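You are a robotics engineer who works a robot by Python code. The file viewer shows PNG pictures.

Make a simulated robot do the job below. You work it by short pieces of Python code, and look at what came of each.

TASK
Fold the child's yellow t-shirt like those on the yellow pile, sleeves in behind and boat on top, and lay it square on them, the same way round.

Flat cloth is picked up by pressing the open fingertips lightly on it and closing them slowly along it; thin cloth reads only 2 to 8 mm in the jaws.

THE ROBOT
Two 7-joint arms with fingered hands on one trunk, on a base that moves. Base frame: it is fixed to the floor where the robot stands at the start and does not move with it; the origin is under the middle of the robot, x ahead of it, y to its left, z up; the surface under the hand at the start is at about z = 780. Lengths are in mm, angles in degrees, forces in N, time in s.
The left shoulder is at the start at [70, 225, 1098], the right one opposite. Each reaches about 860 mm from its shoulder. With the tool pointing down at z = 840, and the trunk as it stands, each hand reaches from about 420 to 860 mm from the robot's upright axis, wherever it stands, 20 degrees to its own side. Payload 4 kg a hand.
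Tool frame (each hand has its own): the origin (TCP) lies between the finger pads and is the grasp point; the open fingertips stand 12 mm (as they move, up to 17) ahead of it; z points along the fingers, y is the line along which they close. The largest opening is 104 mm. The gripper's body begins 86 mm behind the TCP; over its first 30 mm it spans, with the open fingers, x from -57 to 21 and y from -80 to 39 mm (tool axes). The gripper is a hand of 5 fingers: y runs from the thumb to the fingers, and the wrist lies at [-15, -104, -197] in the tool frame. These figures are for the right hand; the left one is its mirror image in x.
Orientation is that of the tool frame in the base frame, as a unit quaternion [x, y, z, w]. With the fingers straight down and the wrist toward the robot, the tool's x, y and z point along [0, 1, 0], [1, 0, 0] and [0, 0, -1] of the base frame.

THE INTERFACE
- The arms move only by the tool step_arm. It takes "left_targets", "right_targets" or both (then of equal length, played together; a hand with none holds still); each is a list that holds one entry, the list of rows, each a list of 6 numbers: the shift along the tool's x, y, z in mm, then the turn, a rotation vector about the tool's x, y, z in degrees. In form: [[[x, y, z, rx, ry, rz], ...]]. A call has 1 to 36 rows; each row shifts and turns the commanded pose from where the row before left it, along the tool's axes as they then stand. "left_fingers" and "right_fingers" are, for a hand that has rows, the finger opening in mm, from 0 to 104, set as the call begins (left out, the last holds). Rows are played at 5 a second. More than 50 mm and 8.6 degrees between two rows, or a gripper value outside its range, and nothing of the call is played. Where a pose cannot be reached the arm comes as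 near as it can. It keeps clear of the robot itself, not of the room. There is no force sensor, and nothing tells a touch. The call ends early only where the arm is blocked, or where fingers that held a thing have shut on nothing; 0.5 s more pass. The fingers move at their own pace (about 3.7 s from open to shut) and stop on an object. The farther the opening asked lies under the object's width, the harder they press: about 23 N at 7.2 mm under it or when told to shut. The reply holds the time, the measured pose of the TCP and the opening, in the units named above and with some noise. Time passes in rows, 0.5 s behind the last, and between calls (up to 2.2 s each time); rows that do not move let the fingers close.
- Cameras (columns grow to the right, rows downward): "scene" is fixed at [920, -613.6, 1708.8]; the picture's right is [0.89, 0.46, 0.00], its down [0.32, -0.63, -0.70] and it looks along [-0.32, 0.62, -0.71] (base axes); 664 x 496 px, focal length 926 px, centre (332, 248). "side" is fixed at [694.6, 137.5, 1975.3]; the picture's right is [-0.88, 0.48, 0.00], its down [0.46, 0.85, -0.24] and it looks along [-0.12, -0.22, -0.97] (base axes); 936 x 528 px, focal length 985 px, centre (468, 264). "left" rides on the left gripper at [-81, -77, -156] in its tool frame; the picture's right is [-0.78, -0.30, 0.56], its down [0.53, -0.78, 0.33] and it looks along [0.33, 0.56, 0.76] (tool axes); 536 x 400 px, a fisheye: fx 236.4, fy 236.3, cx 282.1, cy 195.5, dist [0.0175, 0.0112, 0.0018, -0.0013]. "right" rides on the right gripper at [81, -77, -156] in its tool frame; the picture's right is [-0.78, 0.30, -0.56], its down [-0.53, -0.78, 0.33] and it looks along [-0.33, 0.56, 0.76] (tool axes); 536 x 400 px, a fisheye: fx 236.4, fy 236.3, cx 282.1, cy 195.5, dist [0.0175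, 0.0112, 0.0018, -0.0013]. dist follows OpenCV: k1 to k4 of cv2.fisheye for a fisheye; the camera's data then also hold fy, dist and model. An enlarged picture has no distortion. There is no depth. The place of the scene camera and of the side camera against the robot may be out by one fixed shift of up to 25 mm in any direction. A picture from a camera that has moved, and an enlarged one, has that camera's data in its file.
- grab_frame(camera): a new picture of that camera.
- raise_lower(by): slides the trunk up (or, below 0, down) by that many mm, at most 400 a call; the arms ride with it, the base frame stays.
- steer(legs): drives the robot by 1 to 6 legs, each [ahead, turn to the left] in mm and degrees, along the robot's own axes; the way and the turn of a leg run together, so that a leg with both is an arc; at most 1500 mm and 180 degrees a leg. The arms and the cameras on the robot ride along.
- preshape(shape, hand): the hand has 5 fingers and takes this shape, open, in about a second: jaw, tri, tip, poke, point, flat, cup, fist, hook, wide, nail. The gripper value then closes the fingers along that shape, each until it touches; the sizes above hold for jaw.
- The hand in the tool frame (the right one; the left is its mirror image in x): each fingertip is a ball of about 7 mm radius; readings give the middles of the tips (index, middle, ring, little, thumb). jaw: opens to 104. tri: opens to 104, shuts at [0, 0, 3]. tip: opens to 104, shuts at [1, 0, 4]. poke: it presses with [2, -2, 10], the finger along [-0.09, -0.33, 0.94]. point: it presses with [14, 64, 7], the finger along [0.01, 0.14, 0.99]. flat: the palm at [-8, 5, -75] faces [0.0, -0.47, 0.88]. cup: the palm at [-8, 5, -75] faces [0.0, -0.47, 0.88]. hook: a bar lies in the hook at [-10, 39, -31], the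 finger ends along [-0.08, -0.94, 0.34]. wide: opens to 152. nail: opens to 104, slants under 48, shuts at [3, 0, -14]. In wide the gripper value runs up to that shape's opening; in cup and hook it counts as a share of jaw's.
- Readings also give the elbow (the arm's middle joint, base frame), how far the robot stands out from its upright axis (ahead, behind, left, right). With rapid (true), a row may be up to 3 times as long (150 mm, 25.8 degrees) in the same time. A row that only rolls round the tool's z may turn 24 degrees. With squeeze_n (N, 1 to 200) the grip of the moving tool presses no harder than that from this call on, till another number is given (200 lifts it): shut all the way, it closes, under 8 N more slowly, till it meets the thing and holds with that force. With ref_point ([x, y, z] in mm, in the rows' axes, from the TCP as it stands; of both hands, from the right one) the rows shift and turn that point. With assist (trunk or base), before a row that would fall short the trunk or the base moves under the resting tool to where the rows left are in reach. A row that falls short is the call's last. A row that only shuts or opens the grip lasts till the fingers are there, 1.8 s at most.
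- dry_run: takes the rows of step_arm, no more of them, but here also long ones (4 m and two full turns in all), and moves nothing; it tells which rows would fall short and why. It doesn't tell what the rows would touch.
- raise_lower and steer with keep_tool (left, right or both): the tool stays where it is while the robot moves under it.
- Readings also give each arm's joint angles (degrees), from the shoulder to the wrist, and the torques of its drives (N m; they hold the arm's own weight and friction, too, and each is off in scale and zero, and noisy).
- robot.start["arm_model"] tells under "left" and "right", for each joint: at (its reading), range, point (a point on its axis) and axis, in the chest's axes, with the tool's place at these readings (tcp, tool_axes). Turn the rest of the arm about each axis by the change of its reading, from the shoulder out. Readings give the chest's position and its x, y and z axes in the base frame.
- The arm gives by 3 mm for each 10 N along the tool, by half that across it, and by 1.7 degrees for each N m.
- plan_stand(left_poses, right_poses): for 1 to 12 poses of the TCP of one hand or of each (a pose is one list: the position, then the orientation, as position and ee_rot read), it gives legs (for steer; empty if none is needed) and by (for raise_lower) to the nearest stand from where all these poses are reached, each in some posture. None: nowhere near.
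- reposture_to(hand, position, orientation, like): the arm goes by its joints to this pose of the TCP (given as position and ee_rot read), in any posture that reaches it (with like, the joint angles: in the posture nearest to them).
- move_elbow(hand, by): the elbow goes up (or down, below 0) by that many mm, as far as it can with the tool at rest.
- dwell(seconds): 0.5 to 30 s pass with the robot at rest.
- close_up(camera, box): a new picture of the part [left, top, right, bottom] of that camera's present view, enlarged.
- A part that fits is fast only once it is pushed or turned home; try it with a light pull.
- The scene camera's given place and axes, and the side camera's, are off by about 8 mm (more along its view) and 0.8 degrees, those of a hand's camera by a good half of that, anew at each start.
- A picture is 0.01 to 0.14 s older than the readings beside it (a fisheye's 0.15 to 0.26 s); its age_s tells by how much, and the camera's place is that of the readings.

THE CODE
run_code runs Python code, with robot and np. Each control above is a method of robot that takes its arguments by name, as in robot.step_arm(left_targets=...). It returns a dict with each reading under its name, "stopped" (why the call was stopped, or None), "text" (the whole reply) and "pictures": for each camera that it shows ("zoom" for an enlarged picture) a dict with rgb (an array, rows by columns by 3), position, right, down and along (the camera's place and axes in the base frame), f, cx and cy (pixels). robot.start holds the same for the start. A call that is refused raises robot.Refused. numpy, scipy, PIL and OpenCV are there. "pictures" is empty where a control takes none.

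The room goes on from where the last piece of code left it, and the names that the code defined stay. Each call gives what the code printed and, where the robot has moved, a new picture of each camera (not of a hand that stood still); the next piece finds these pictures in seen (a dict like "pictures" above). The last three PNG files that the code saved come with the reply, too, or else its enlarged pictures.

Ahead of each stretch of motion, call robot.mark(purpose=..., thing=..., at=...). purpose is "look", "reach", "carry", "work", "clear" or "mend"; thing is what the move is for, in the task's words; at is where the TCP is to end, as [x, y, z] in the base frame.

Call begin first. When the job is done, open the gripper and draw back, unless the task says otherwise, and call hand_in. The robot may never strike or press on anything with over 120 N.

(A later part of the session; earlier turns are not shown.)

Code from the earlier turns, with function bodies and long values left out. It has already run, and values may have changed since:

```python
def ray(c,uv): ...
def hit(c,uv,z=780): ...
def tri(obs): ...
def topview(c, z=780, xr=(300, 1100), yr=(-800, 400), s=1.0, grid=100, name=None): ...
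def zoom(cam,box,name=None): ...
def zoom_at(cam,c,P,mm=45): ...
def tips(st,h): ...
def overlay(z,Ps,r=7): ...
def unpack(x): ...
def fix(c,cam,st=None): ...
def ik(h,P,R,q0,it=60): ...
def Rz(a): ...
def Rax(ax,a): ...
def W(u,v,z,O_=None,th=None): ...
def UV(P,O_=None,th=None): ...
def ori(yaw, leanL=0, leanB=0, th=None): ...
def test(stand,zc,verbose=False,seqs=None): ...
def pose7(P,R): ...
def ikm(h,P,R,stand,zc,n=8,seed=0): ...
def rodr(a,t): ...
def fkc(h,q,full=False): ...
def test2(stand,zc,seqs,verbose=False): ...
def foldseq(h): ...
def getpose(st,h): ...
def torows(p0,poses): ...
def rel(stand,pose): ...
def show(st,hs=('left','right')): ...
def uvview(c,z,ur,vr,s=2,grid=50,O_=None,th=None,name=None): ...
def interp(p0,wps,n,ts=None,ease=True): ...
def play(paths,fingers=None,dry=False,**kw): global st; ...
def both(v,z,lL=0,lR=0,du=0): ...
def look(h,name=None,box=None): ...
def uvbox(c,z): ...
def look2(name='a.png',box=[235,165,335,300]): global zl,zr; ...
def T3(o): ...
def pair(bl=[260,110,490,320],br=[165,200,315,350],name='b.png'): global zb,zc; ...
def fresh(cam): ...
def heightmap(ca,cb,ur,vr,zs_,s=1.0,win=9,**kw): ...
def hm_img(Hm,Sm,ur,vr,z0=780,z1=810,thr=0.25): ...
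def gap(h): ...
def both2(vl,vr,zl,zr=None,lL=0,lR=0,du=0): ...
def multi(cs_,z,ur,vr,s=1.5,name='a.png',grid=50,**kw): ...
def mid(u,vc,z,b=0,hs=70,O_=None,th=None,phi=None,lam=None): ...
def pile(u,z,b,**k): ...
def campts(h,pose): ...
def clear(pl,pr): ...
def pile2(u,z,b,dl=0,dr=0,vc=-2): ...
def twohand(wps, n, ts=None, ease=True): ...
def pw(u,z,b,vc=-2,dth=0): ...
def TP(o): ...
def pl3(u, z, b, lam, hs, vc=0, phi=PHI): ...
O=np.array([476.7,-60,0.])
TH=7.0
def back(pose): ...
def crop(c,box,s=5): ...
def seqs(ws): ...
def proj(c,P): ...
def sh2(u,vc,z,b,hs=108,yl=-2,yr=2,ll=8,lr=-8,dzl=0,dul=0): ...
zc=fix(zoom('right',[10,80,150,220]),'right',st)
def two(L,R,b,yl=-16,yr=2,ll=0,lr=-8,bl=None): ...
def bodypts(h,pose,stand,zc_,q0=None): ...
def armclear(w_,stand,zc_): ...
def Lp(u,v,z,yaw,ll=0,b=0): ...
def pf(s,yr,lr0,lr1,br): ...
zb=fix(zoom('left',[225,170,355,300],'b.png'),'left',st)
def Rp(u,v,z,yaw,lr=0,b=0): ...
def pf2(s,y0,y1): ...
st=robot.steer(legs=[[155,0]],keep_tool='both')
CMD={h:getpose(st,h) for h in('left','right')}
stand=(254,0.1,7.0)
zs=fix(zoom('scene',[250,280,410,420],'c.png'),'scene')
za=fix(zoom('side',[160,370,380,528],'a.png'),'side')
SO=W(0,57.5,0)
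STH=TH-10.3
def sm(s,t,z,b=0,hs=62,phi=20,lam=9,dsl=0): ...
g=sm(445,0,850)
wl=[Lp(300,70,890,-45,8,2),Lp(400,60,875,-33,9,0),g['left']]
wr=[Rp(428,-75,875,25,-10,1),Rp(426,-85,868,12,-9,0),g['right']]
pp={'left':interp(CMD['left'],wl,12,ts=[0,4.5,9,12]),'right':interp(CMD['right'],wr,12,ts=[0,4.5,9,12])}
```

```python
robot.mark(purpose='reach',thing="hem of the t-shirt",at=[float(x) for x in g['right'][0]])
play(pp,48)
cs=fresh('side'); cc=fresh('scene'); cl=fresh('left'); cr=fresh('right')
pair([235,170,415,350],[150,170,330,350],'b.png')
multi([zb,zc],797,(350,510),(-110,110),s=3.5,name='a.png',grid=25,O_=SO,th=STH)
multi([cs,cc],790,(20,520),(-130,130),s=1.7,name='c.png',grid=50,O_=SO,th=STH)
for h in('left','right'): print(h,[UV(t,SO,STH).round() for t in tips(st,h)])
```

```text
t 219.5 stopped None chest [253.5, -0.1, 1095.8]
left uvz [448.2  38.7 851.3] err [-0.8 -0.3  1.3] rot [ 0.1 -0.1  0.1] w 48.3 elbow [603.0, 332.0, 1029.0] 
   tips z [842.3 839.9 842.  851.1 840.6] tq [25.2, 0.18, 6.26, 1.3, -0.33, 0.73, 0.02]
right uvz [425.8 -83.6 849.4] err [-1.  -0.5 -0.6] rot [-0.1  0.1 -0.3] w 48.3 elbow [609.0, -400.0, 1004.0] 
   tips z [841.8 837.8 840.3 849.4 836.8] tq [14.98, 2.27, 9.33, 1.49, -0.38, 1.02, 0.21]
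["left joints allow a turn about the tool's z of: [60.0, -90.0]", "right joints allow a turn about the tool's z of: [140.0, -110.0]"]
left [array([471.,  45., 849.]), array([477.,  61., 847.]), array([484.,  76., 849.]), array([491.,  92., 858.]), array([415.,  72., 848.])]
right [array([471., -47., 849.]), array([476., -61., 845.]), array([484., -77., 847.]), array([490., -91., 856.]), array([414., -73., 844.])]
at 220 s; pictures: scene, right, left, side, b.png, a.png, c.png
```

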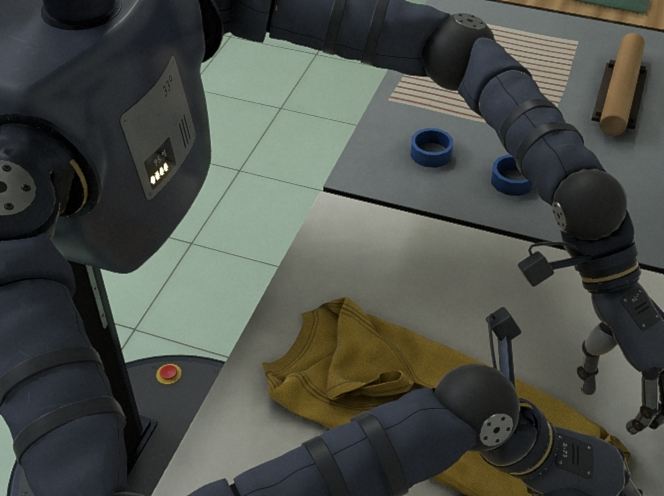

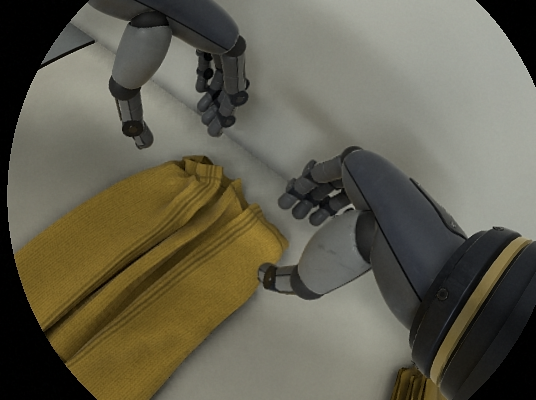

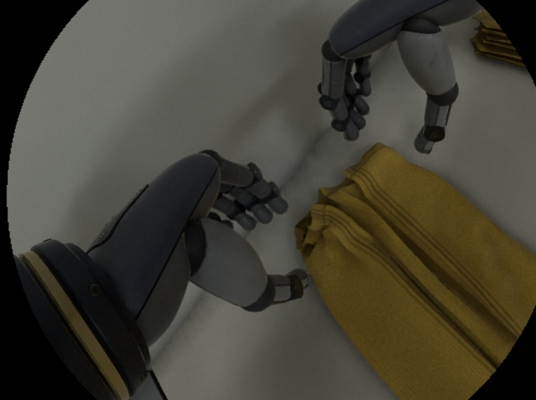

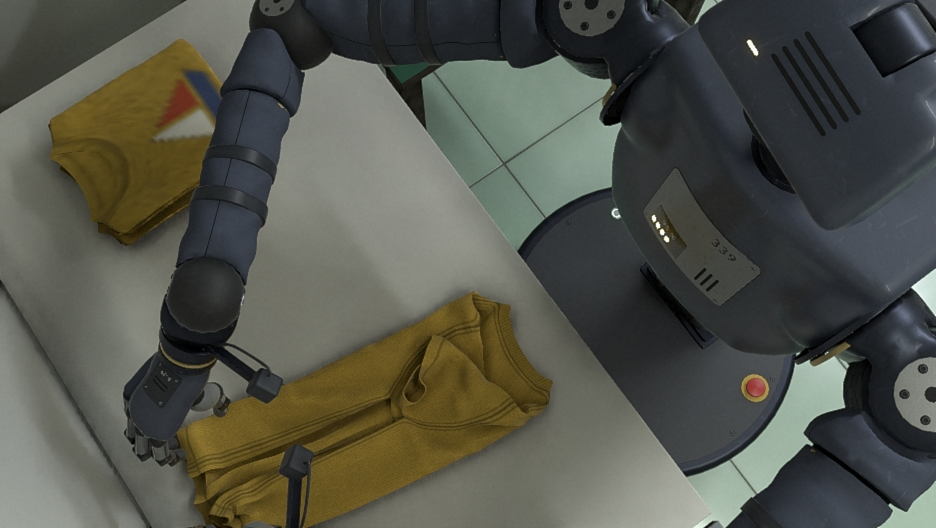

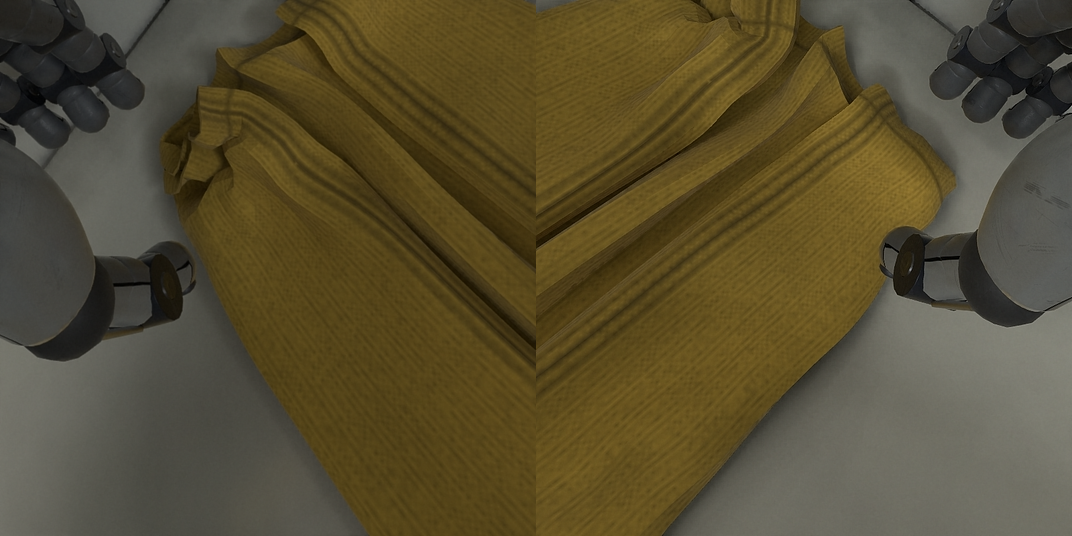

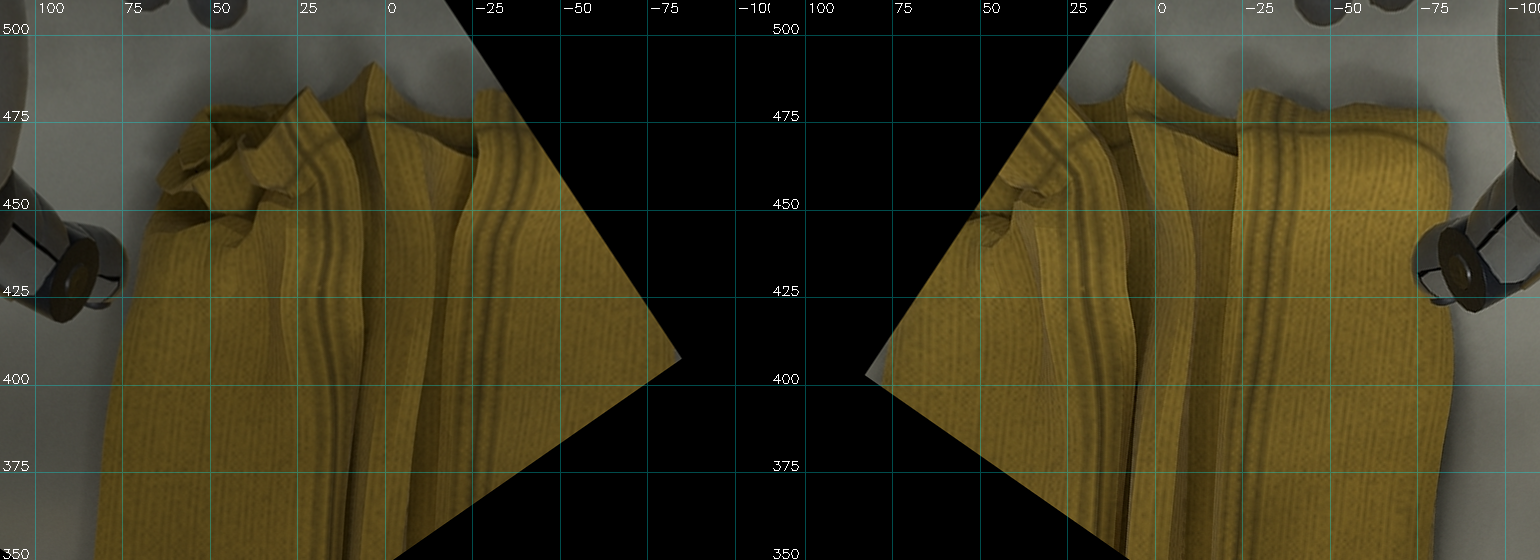

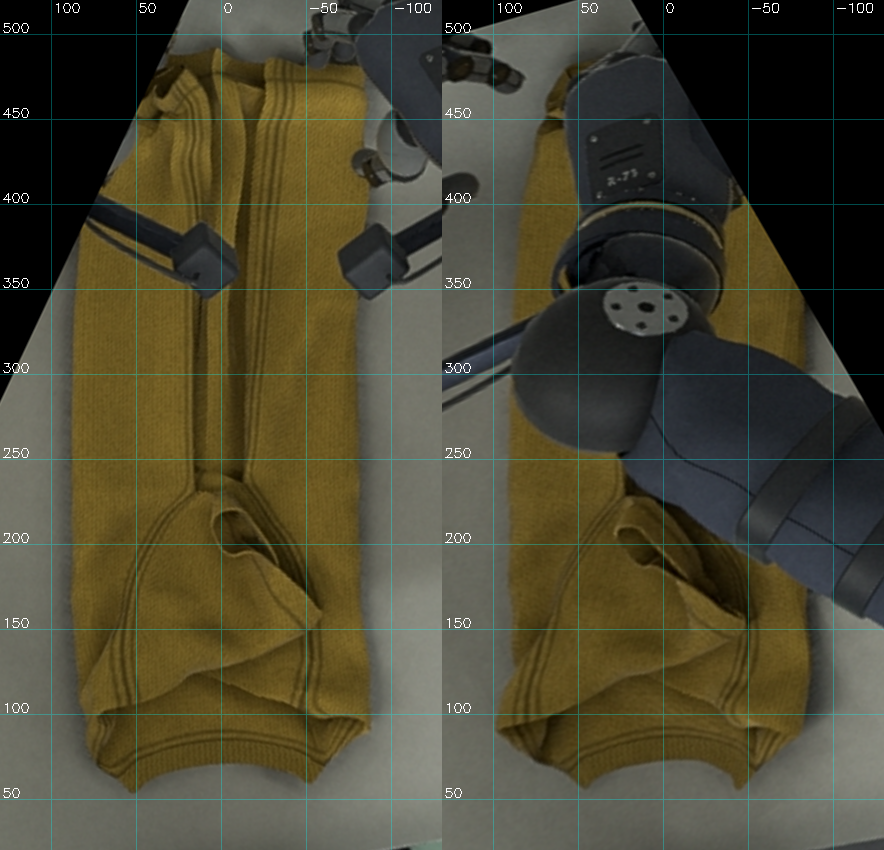

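```python
g0=sm(463.5,-8,795,-1,hs=48.5,phi=24,lam=9); g1=sm(445,-8,795,-1,hs=56.5,phi=24,lam=9)
print(armclear(g0,stand,1095),clear(g0['left'],g0['right']))
robot.mark(purpose='reach',thing="hem of the t-shirt",at=[float(x) for x in g1['right'][0]])
w=[sm(462,-7,826,-1,hs=50,phi=24,lam=9),g0]
play({h:interp(CMD[h],[x[h] for x in w],7) for h in('left','right')})
for h in('left','right'): print(h,[UV(t,SO,STH).round() for t in tips(st,h)])
pair([225,170,375,320],[190,170,340,320],'a.png')
play({h:interp(g0[h],[g1[h]],8,ease=False)+[g1[h]]*2 for h in('left','right')},0)
print(gap('left'),gap('right'))
pair([225,170,375,320],[190,170,340,320],'b.png')
```

```text
(11, 29, 60, 397) 11.65948884522583
t 221.4 stopped None chest [252.7, 0.0, 1096.0]
left uvz [462.4  14.5 796.3] err [-0.9 -0.   1.3] rot [-0.2 -0.  -0.2] w 48.3 elbow [607.0, 291.0, 1005.0] 
   tips z [787.3 784.9 786.9 796.  784.9] tq [25.02, -0.97, 5.15, 1.08, -0.09, 0.62, -0.07]
right uvz [445.  -80.5 796.9] err [-0.9  0.4  1.9] rot [-0.2  0.1  0.1] w 48.3 elbow [613.0, -383.0, 987.0] 
   tips z [789.2 785.1 787.5 796.6 784.5] tq [13.92, 2.13, 7.53, 0.96, -0.09, 0.72, 0.14]
["left joints allow a turn about the tool's z of: [40.0, -80.0]", "right joints allow a turn about the tool's z of: [130.0, -80.0]"]
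left [array([489.,  22., 794.]), array([495.,  37., 792.]), array([503.,  52., 794.]), array([511.,  68., 803.]), array([433.,  53., 792.])]
right [array([488., -39., 796.]), array([495., -53., 792.]), array([503., -68., 795.]), array([510., -82., 804.]), array([433., -69., 791.])]
t 224.2 stopped None chest [252.8, -0.1, 1095.9]
left uvz [446.   25.5 797.3] err [-0.5 -0.1  2.3] rot [-0.2 -0.  -0.2] w 0.0 elbow [601.0, 315.0, 1003.0] 
   tips z [786.2 783.3 784.7 795.4 785.7] tq [23.45, 0.0, 5.0, 0.95, -0.18, 0.27, -0.07]
right uvz [425.6 -85.1 796.5] err [-0.7  0.4  1.5] rot [-0.3  0.   0.1] w 0.0 elbow [603.0, -398.0, 985.0] 
   tips z [787.1 783.2 784.7 795.1 785.7] tq [12.55, 3.84, 7.42, 1.3, -0.2, 0.66, 0.14]
["left joints allow a turn about the tool's z of: [50.0, -90.0]", "right joints allow a turn about the tool's z of: [140.0, -100.0]"]
[15.5 17.8] [15.6 17. ]
at 224 s; pictures: scene, right, left, side, a.png, b.png
```

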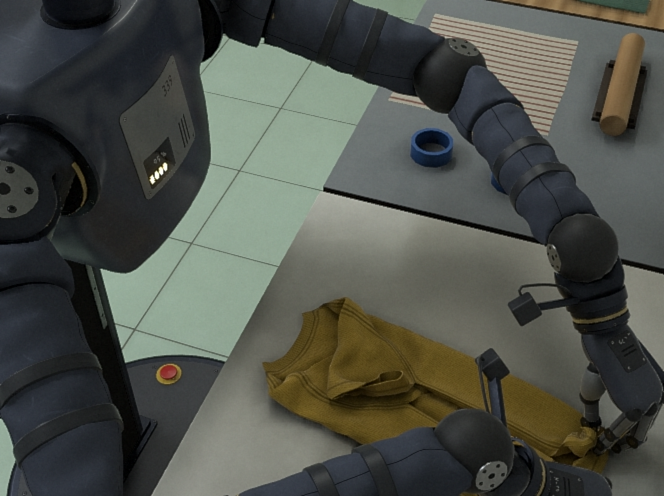

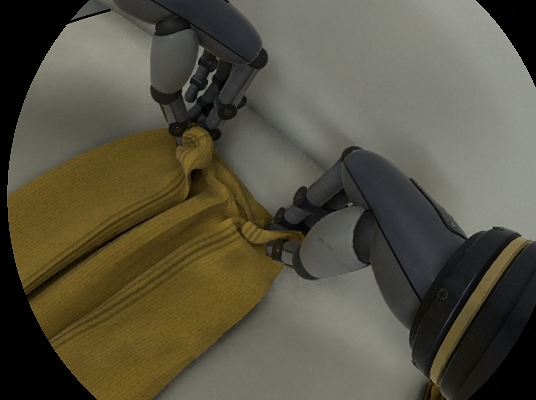

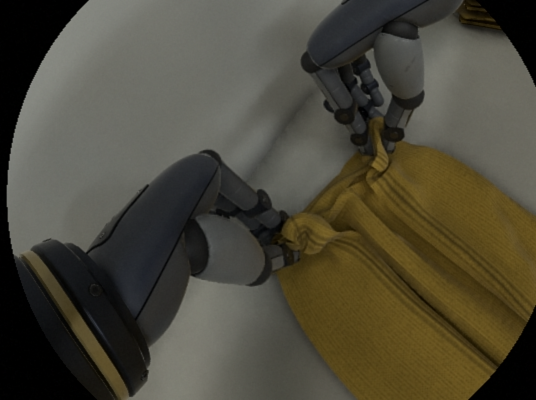

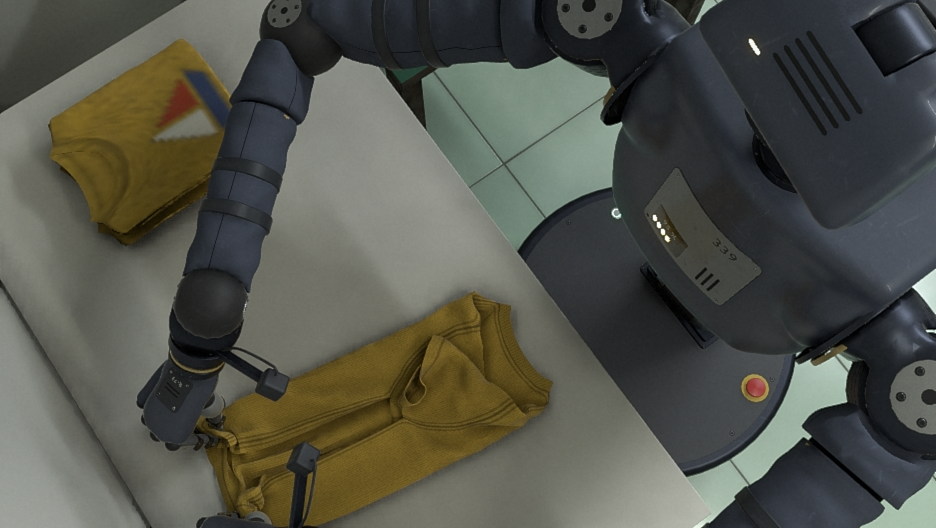

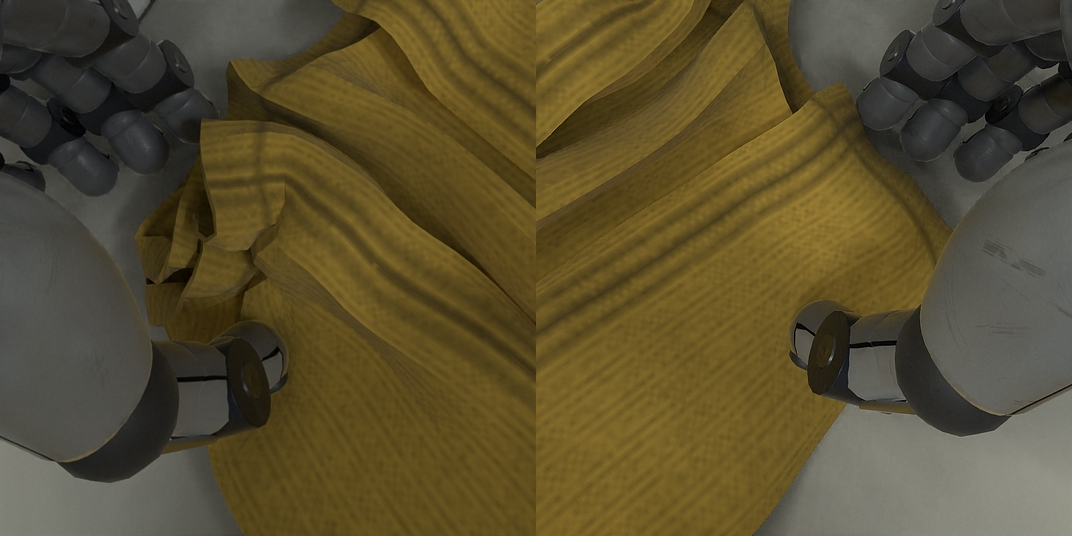

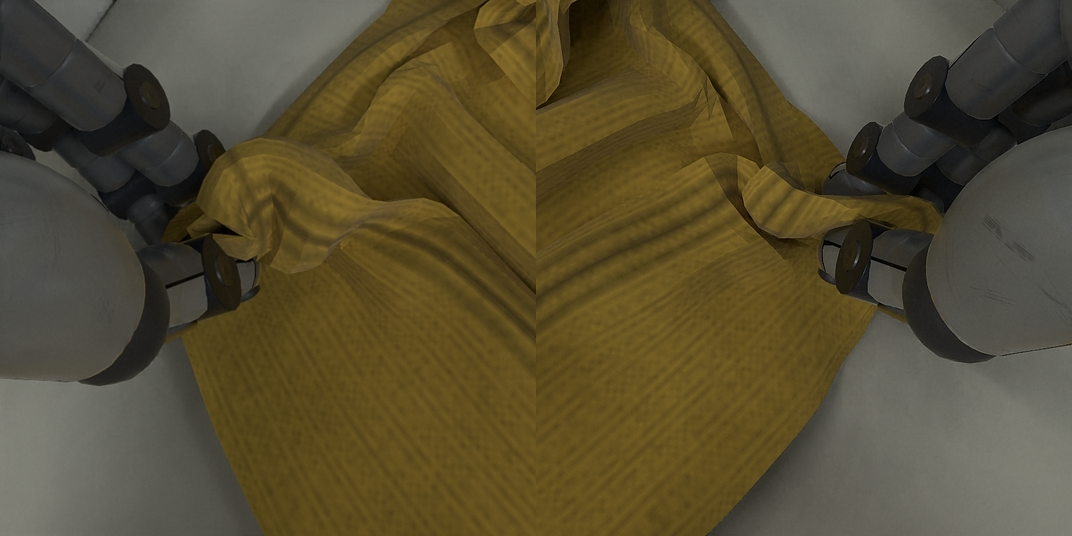

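```python
w=[sm(441,-6,822,3,hs=63,phi=20,lam=9),sm(420,-3,868,10,hs=68,phi=16,lam=9),sm(370,0,925,20,hs=68.5,phi=14,lam=10),sm(290,0,965,32,hs=68.5,phi=13,lam=10)]
P=W(-520,87,0); sdB=(P[0],P[1],7)
print([armclear(x,stand,1095) for x in w],armclear(w[-1],sdB,1095))
robot.mark(purpose='work',thing="hem of the t-shirt",at=[float(x) for x in sm(146,0,812,25,hs=68.5)['right'][0]])
play({h:interp(CMD[h],[x[h] for x in w],14) for h in('left','right')})
print(gap('left'),gap('right'))
pair([230,150,480,400],[85,150,335,400],'b.png')
zs=fix(zoom('scene',[240,240,560,496],'c.png'),'scene')
```

```text
[(25, 37, 48, 417), (20, 42, 36, 429), (20, 36, 19, 402), (16, 14, -32, 300)] (16, 32, 51, 416)
t 227.7 stopped None chest [253.4, -0.0, 1096.2]
left uvz [297.1  73.3 966.1] err [-0.5  0.3  1.1] rot [-0.1 -0.2  0.1] w 0.0 elbow [543.0, 435.0, 1017.0] 
   tips z [958.  956.8 957.  968.8 951. ] tq [19.18, 1.38, 6.55, 0.22, -1.6, -0.2, -0.12]
right uvz [280.  -62.3 962.5] err [ 6.9 -0.5 -2.5] rot [0.7 0.5 0.1] w 0.0 elbow [561.0, -453.0, 1007.0] 
   tips z [955.  951.6 954.1 965.2 948.1] tq [9.37, 4.1, 7.29, 0.38, -1.1, -0.1, 0.07]
['right hand out of reach, approached as far as the arm can: row 14 (row 14: joint 4 at its end (1 is at the shoulder); short by 9.0 mm and 1.0 degrees)', "left joints allow a turn about the tool's z of: [60.0, -50.0]", "right joints allow a turn about the tool's z of: [30.0, -270.0]"]
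[14.3 16.7] [16.2 18.1]
at 228 s; pictures: scene, right, left, side, b.png, c.png
```

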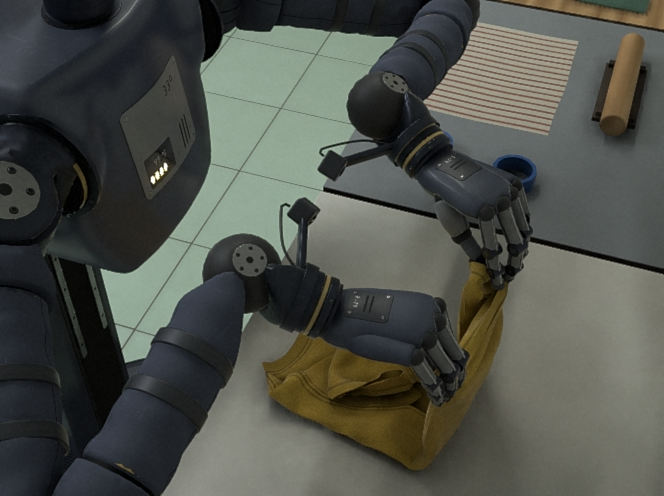

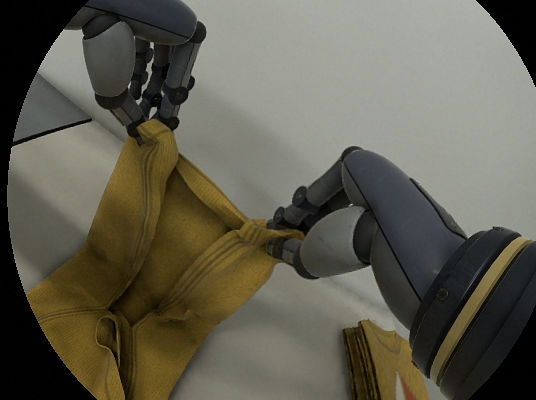

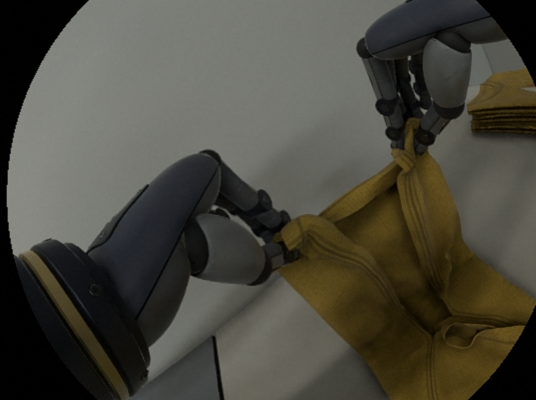

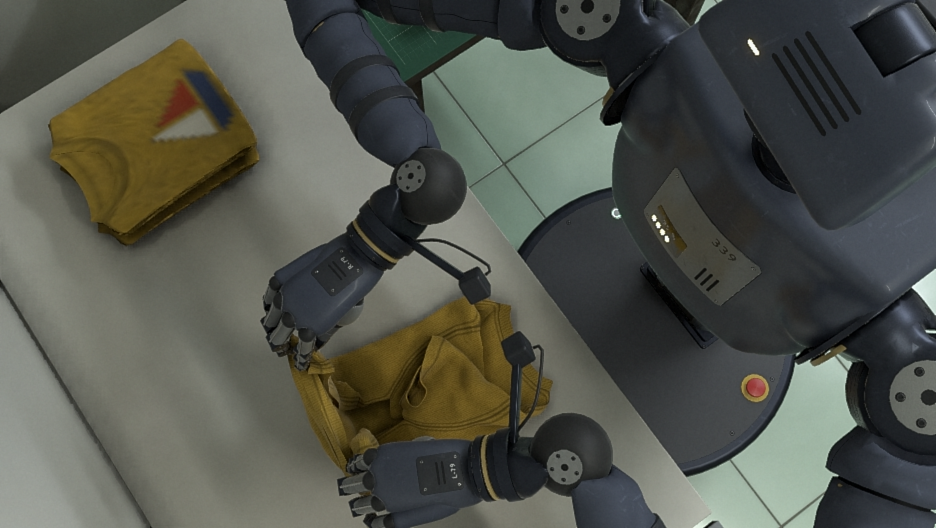

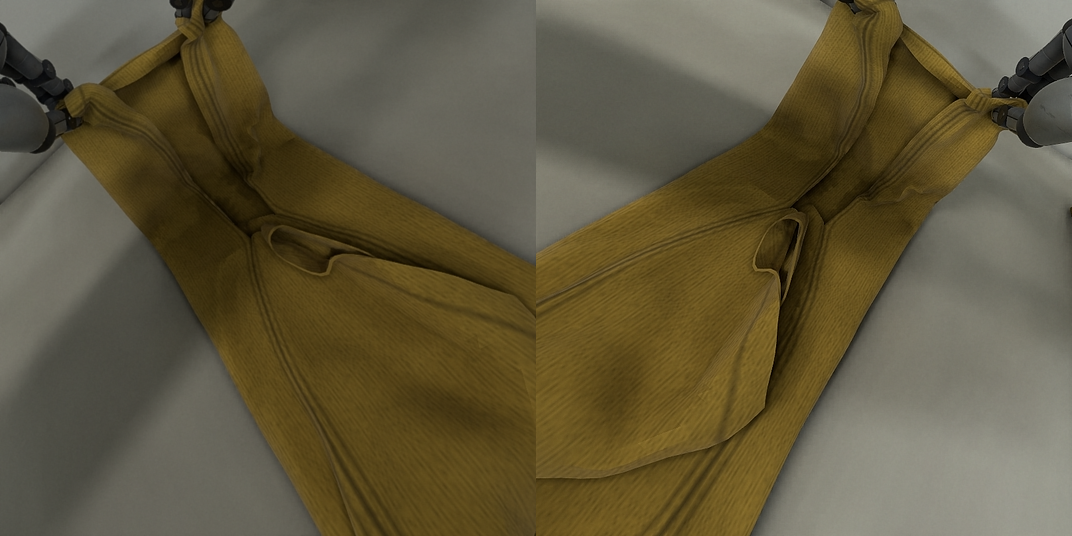

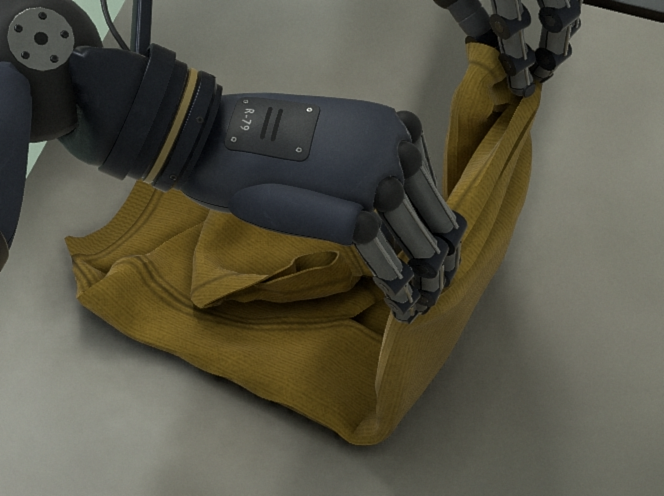

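```python
st=robot.steer(legs=[[-305,0]],keep_tool='both')
show(st); print([l for l in st['text'].split('\n') if not l.startswith(('left_','right_'))])
CMD={h:getpose(st,h) for h in('left','right')}
stand=tuple(st['chest position'][:2])+(st['robot x, y, heading'][2],)
print(gap('left'),gap('right'),[UV(CMD[h][0],SO,STH) for h in CMD])
cs=fresh('side'); cc=fresh('scene'); cl=fresh('left'); cr=fresh('right')
multi([cs,cc,cl,cr],790,(20,340),(-120,120),s=1.6,name='c.png',grid=50,O_=SO,th=STH)
```

```text
t 234.6 stopped None base [-48.6, -38.9, 7.2] chest [-50.8, -38.0, 1096.7]
left [760.8, 48.2, 965.8] uv [295.2  72.8 965.8] w 0.0 q [85.4, 11.3, -84.9, 50.6, 54.7, -23.1, 32.7] elbow [309.0, 279.0, 1073.0]
right [760.8, -88.1, 961.9] uv [278.6 -62.5 961.9] w 0.0 q [74.5, 29.0, -67.3, 72.6, 25.8, -44.1, 51.7] elbow [351.0, -359.0, 1025.0]
['t: 234.6', 'trunk travel left (down, up): [-592.0, 348.0]', 'robot x, y, heading: [-48.6, -38.9, 7.2]', 'stands out: [850.0, 270.0, 340.0, 450.0]', 'chest position: [-50.8, -38.0, 1096.7]', 'chest axes: [[0.9923, 0.1238, 0.0], [-0.1238, 0.9923, 0.0001], [0.0, -0.0001, 1.0]]']
[14.3 16.7] [16.2 18.1] [array([287.7,  67.8, 965.8]), array([295.5, -68.3, 961.9])]
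at 235 s; pictures: scene, side, c.png
```

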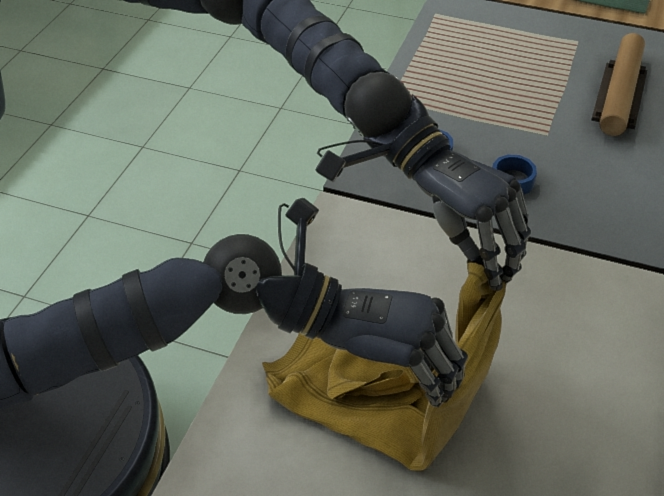

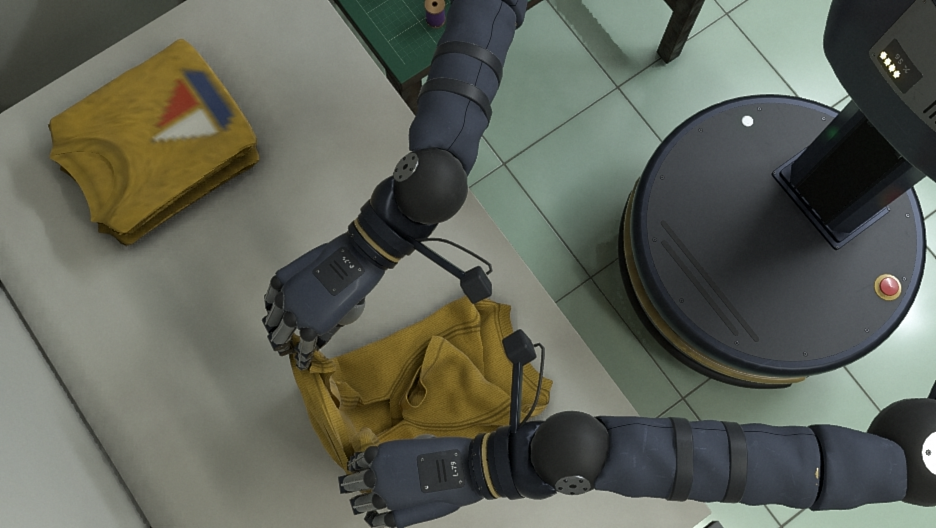

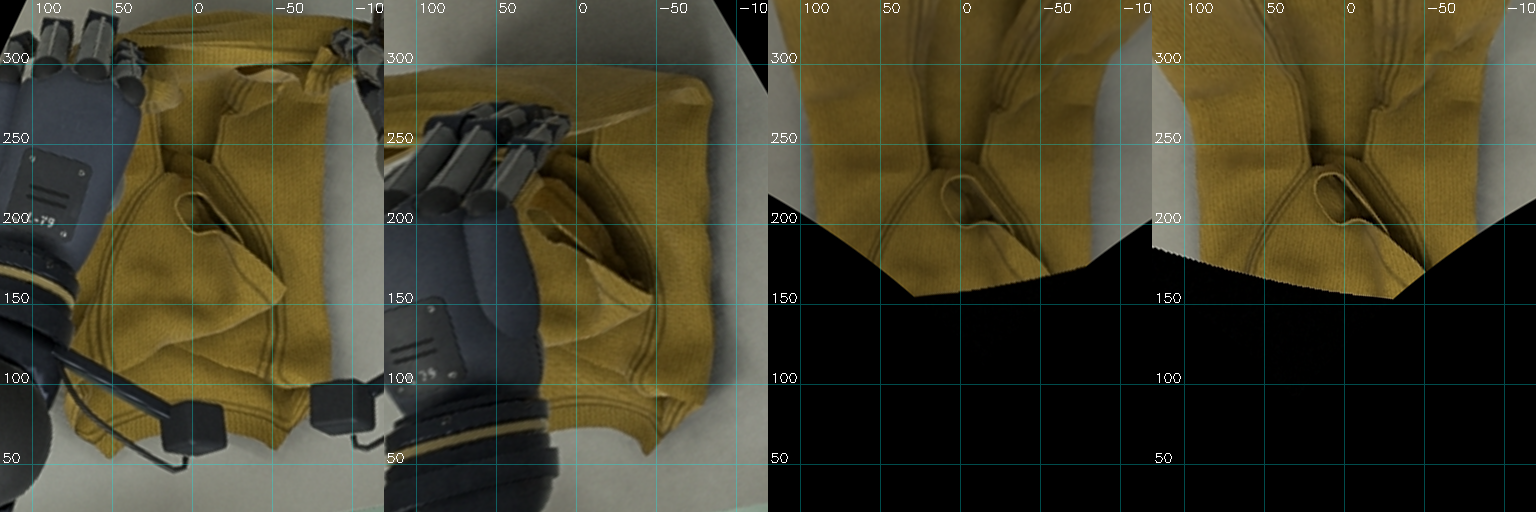

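```python
KH=dict(hs=68.5,phi=13,lam=10)
w=[sm(235,1,942,33,**KH),sm(180,1,895,34,**KH),sm(147,1,850,34,**KH),sm(137,1,826,34,**KH)]
print([armclear(x,stand,1095) for x in w])
play({h:interp(CMD[h],[x[h] for x in w],12) for h in('left','right')})
print(gap('left'),gap('right'))
cs=fresh('side'); cc=fresh('scene')
multi([cs,cc],800,(20,340),(-120,120),s=2.4,name='c.png',grid=50,O_=SO,th=STH)
pair([230,150,450,370],[115,150,335,370],'b.png')
zs=fix(zoom('scene',[240,280,460,480],'a.png'),'scene')
```

```text
[(16, 41, 54, 431), (16, 47, 42, 432), (16, 50, 38, 420), (16, 50, 38, 412)]
t 237.4 stopped None chest [-50.6, -37.9, 1096.2]
left uvz [146.6 100.9 826.1] err [-0.6 -0.5  0.1] rot [-0.2 -0.5  0.1] w 0.0 elbow [218.0, 371.0, 934.0] 
   tips z [818.2 817.1 817.2 829.  810.8] tq [21.25, 2.89, 6.61, 1.35, -1.04, 0.02, -0.09]
right uvz [122.1 -33.1 825.9] err [-0.6  0.3 -0.1] rot [ 0.1 -0.  -0.3] w 0.0 elbow [277.0, -419.0, 927.0] 
   tips z [817.8 815.4 818.1 829.3 811.1] tq [12.44, 4.75, 8.36, 2.35, -1.06, 0.0, 0.16]
["left joints allow a turn about the tool's z of: [320.0, -130.0]", "right joints allow a turn about the tool's z of: [130.0, -330.0]"]
[14.3 16.7] [16.4 18.1]
at 238 s; pictures: scene, right, left, side, c.png, b.png, a.png
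```

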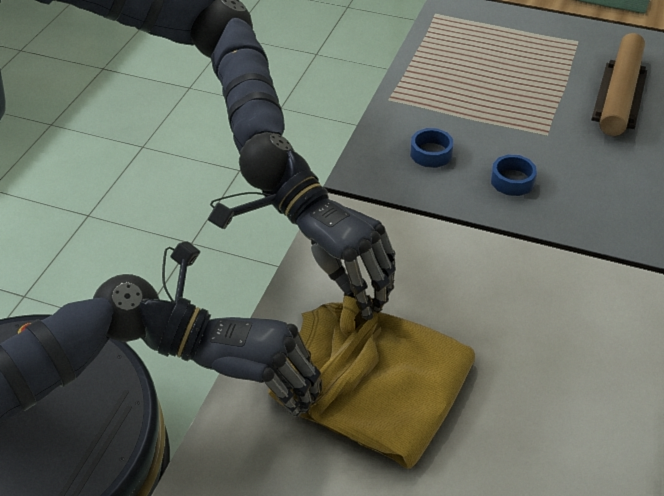

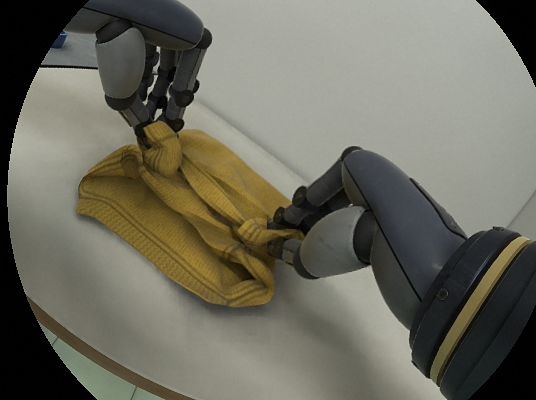

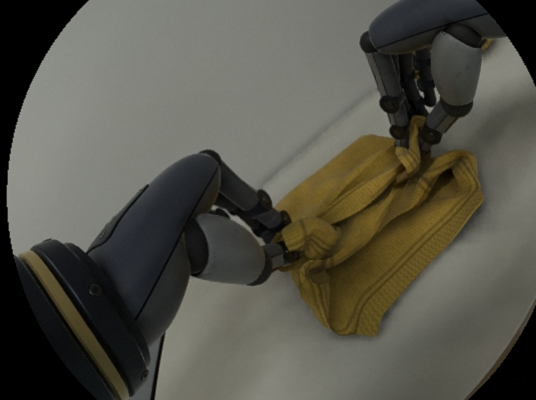

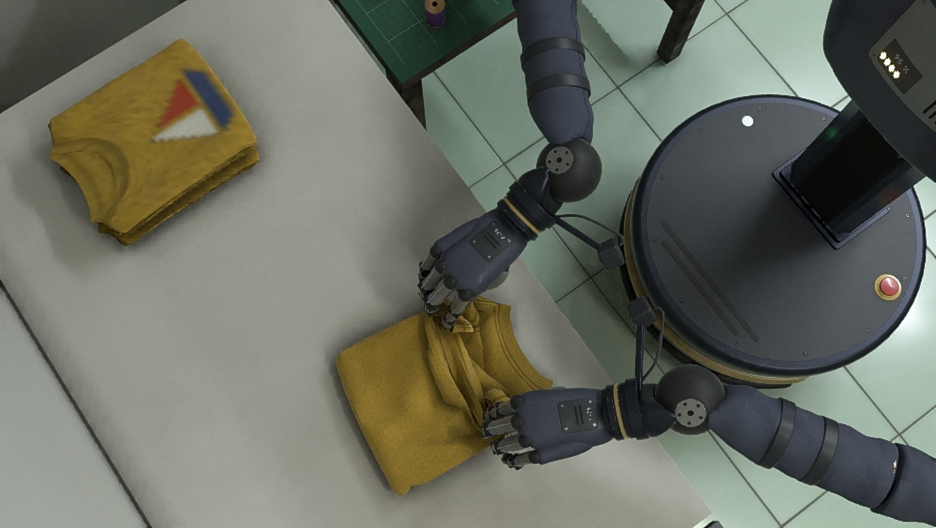

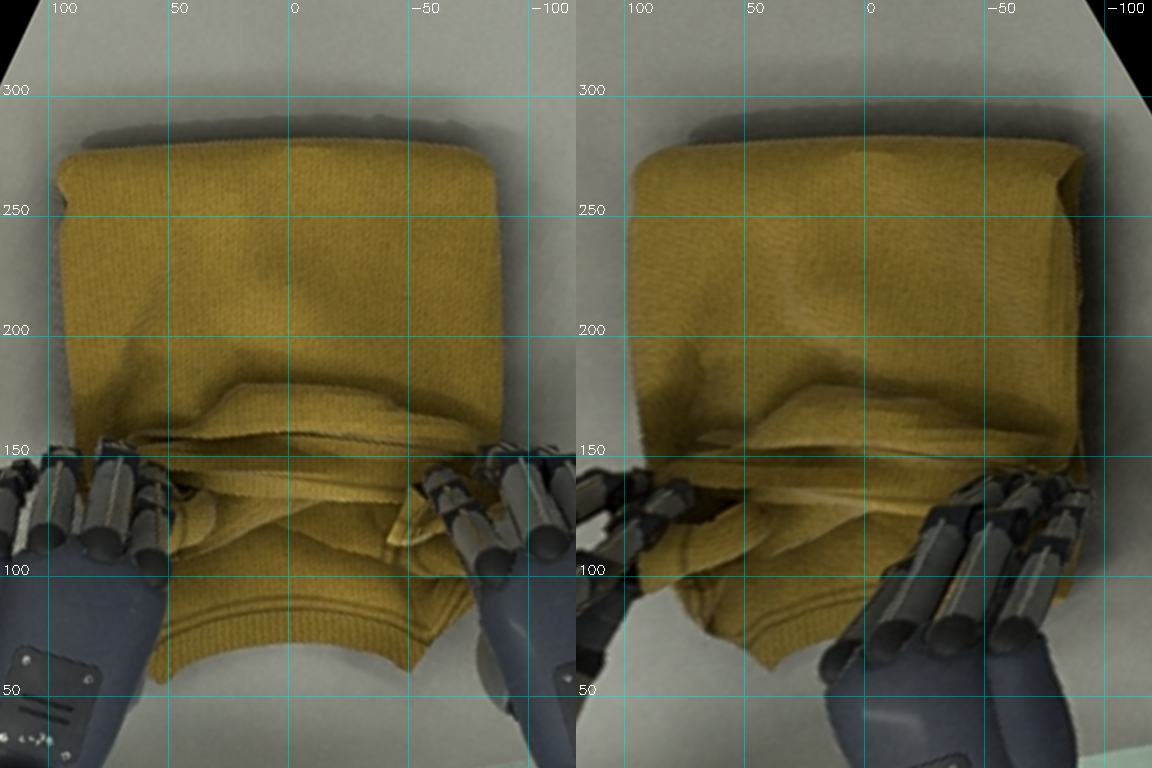

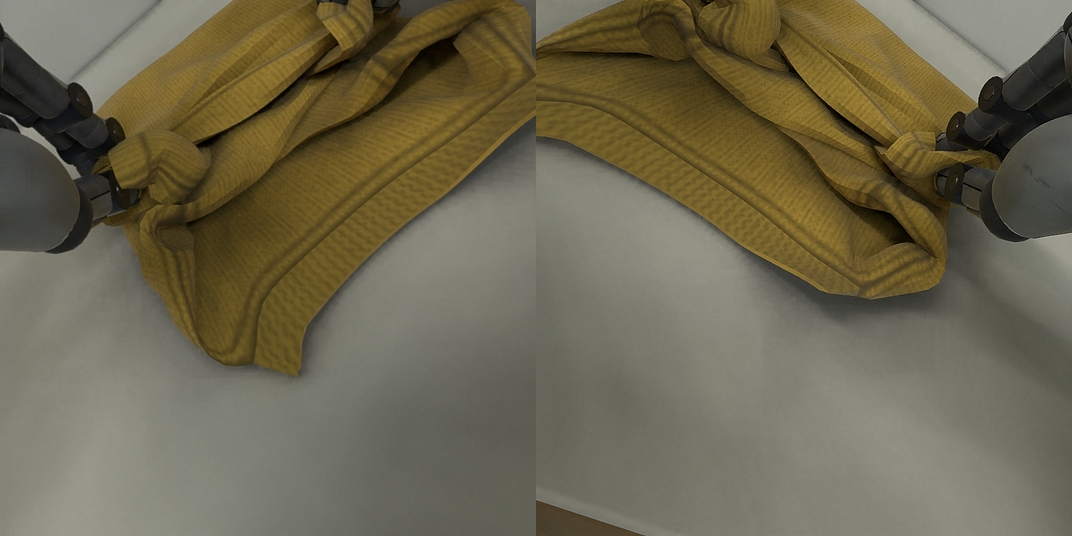

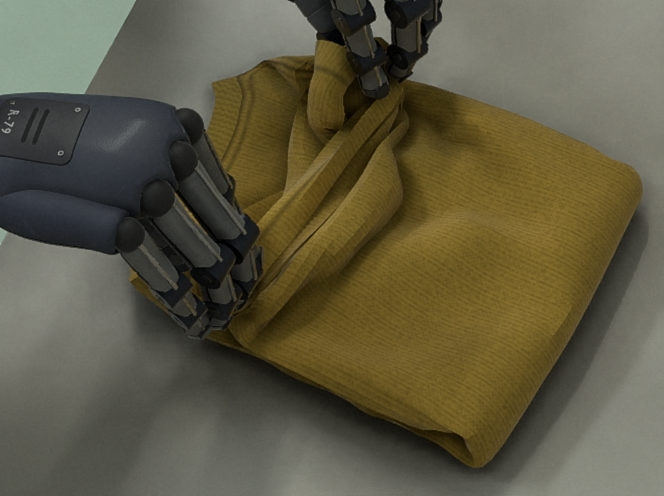

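```python
def tm(u,vc,z,b,dth=0,hs=68.5,phi=13,lam=10):
    return mid(0,0,z,b,hs=hs,O_=W(u,vc,0),th=TH+dth,phi=phi,lam=lam)
c0=UV(sm(136,1,0)['left'][0]+sm(136,1,0)['right'][0]-O)  # placeholder, replaced below
c0=(UV(sm(136,1,803,**KH)['left'][0])+UV(sm(136,1,803,**KH)['right'][0]))/2; print(c0)
p0=tm(c0[0],c0[1],803,32,-10.3)
w=[tm(100,37,803,32,-7),tm(55,39,803,32,-2.5),tm(13,40,803,32,0.5)]
print([armclear(x,stand,1095) for x in [p0]+w])
robot.mark(purpose='work',thing="folded t-shirt",at=[float(x) for x in w[-1]['right'][0]])
pp={h:interp(CMD[h],[p0[h]],4)+interp(p0[h],[x[h] for x in w],14) for h in('left','right')}
play({h:pp[h][:10] for h in pp})
print(gap('left'),gap('right'))
zs=fix(zoom('scene',[220,280,440,480],'a.png'),'scene'); pair([230,150,450,370],[115,150,335,370],'b.png')
```

```text
[134.   34.2 803. ]
[(16, 49, 40, 410), (16, 44, 34, 395), (16, 34, 27, 361), (16, 25, 21, 314)]
t 241.0 stopped None chest [-50.9, -38.1, 1097.4]
left uvz [ 93.  105.7 805.5] err [ 0.4 -0.4  2.5] rot [-0.4 -0.1  0.5] w 0.0 elbow [190.0, 377.0, 908.0] 
   tips z [797.4 796.3 796.6 808.5 790.4] tq [15.99, 3.19, 5.26, 1.6, -0.63, -0.29, -0.14]
right uvz [ 78.9 -30.  804.3] err [0.3 0.3 1.3] rot [-0.3  0.1 -0. ] w 0.0 elbow [255.0, -442.0, 925.0] 
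   tips z [795.6 793.6 796.1 807.3 789.7] tq [10.23, 5.49, 6.85, 2.23, -0.39, -0.05, 0.02]
["left joints allow a turn about the tool's z of: [330.0, -110.0]", "right joints allow a turn about the tool's z of: [120.0, -330.0]"]
[14.3 16.7] [15.6 18.1]
at 241 s; pictures: scene, right, left, side, a.png, b.png
```

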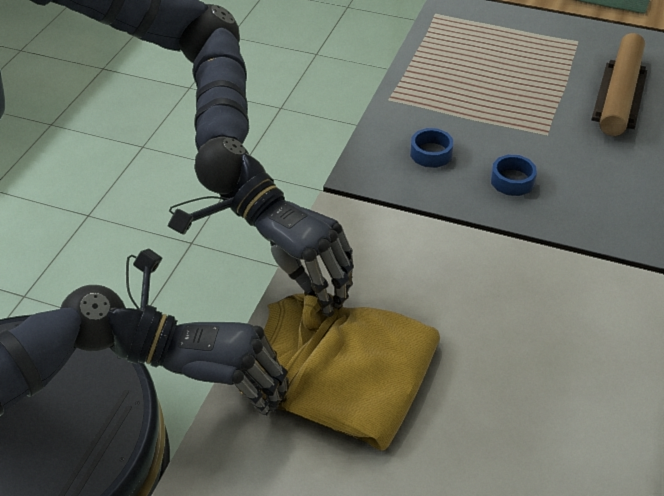

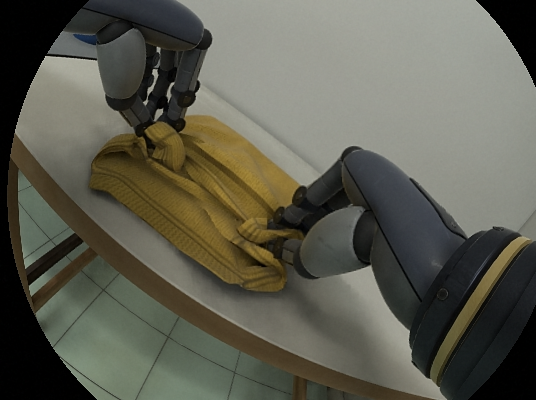

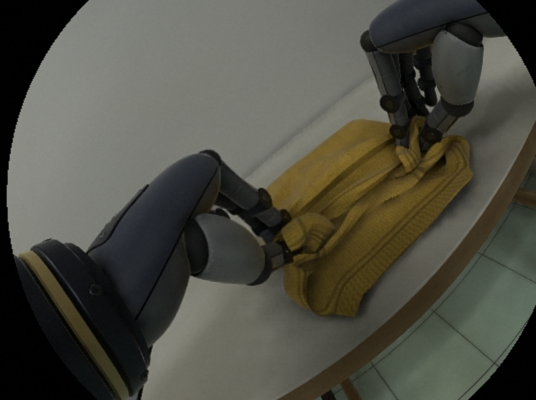

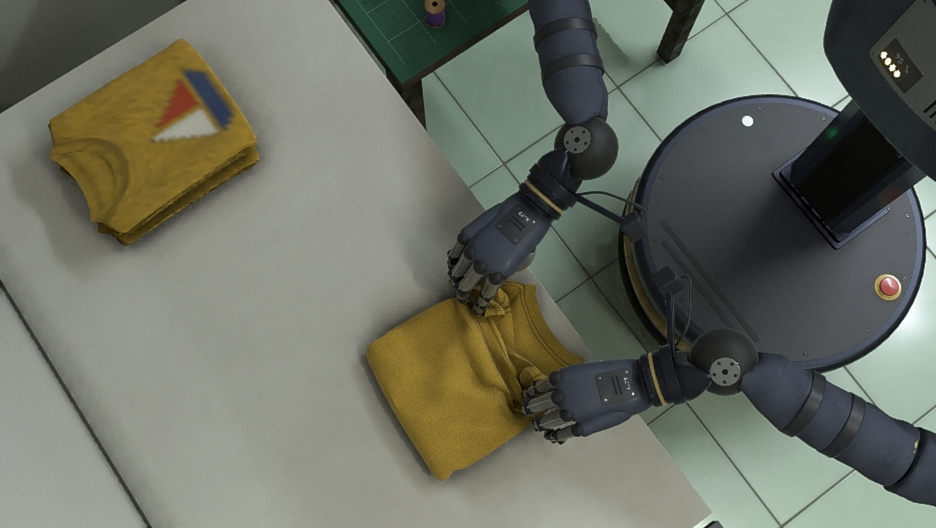

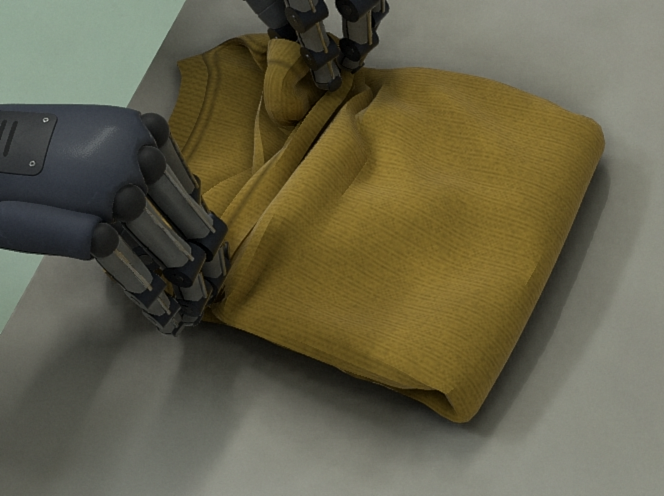

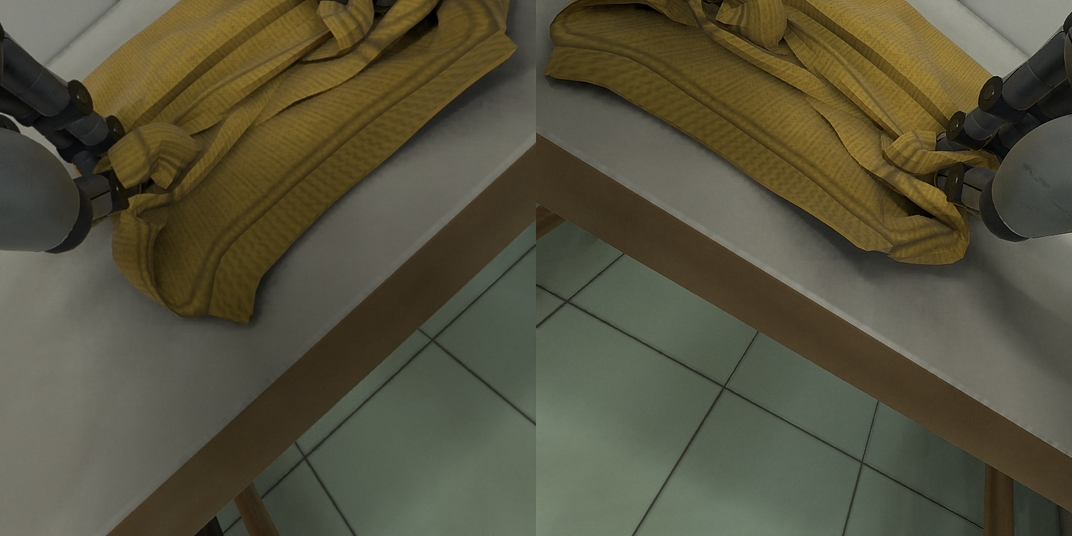

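```python
for c,pts in[(zb,[(140,500),(300,345),(500,170)]),(zc,[(560-536,152),(800-536,298),(1040-536,437)])]:
    print([UV(hit(c,p,780.5))[:2].round(1).tolist() for p in pts])
for c,pts in[(zb,[(220,530),(350,385),(520,232)]),(zc,[(560-536,212),(800-536,355),(1040-536,490)])]:
    o=[]
    for p in pts:
        d=Rz(TH).T@ray(c,p); q=UV(c['position']); o.append((q+d*(-2-q[0])/d[0]).round(1).tolist())
    print('lower edge',o)
print('L tip',T3([(zb,(250,322)),(zc,(546-536,77))]),'R tip',T3([(zb,(517,50)),(zc,(888-536,258))]))
cs=fresh('side'); cc=fresh('scene')
multi([cs,cc],795,(-40,280),(-90,170),s=2.4,name='c.png',grid=50)
```

```text
[[-2.2, 147.1], [-0.7, 91.2], [-2.2, 21.9]]
[[-1.7, 75.9], [-1.8, 1.5], [0.1, -91.4]]
lower edge [[-2.0, 142.1, 748.7], [-2.0, 88.3, 756.8], [-2.0, 23.8, 755.5]]
lower edge [[-2.0, 69.8, 760.5], [-2.0, -10.5, 759.1], [-2.0, -108.5, 761.1]]
L tip (array([ 13.1,  97.9, 782. ]), [1.0, 1.0]) R tip (array([ 16.9, -16. , 788.8]), [2.8, 2.8])
at 241 s; pictures: c.png
```

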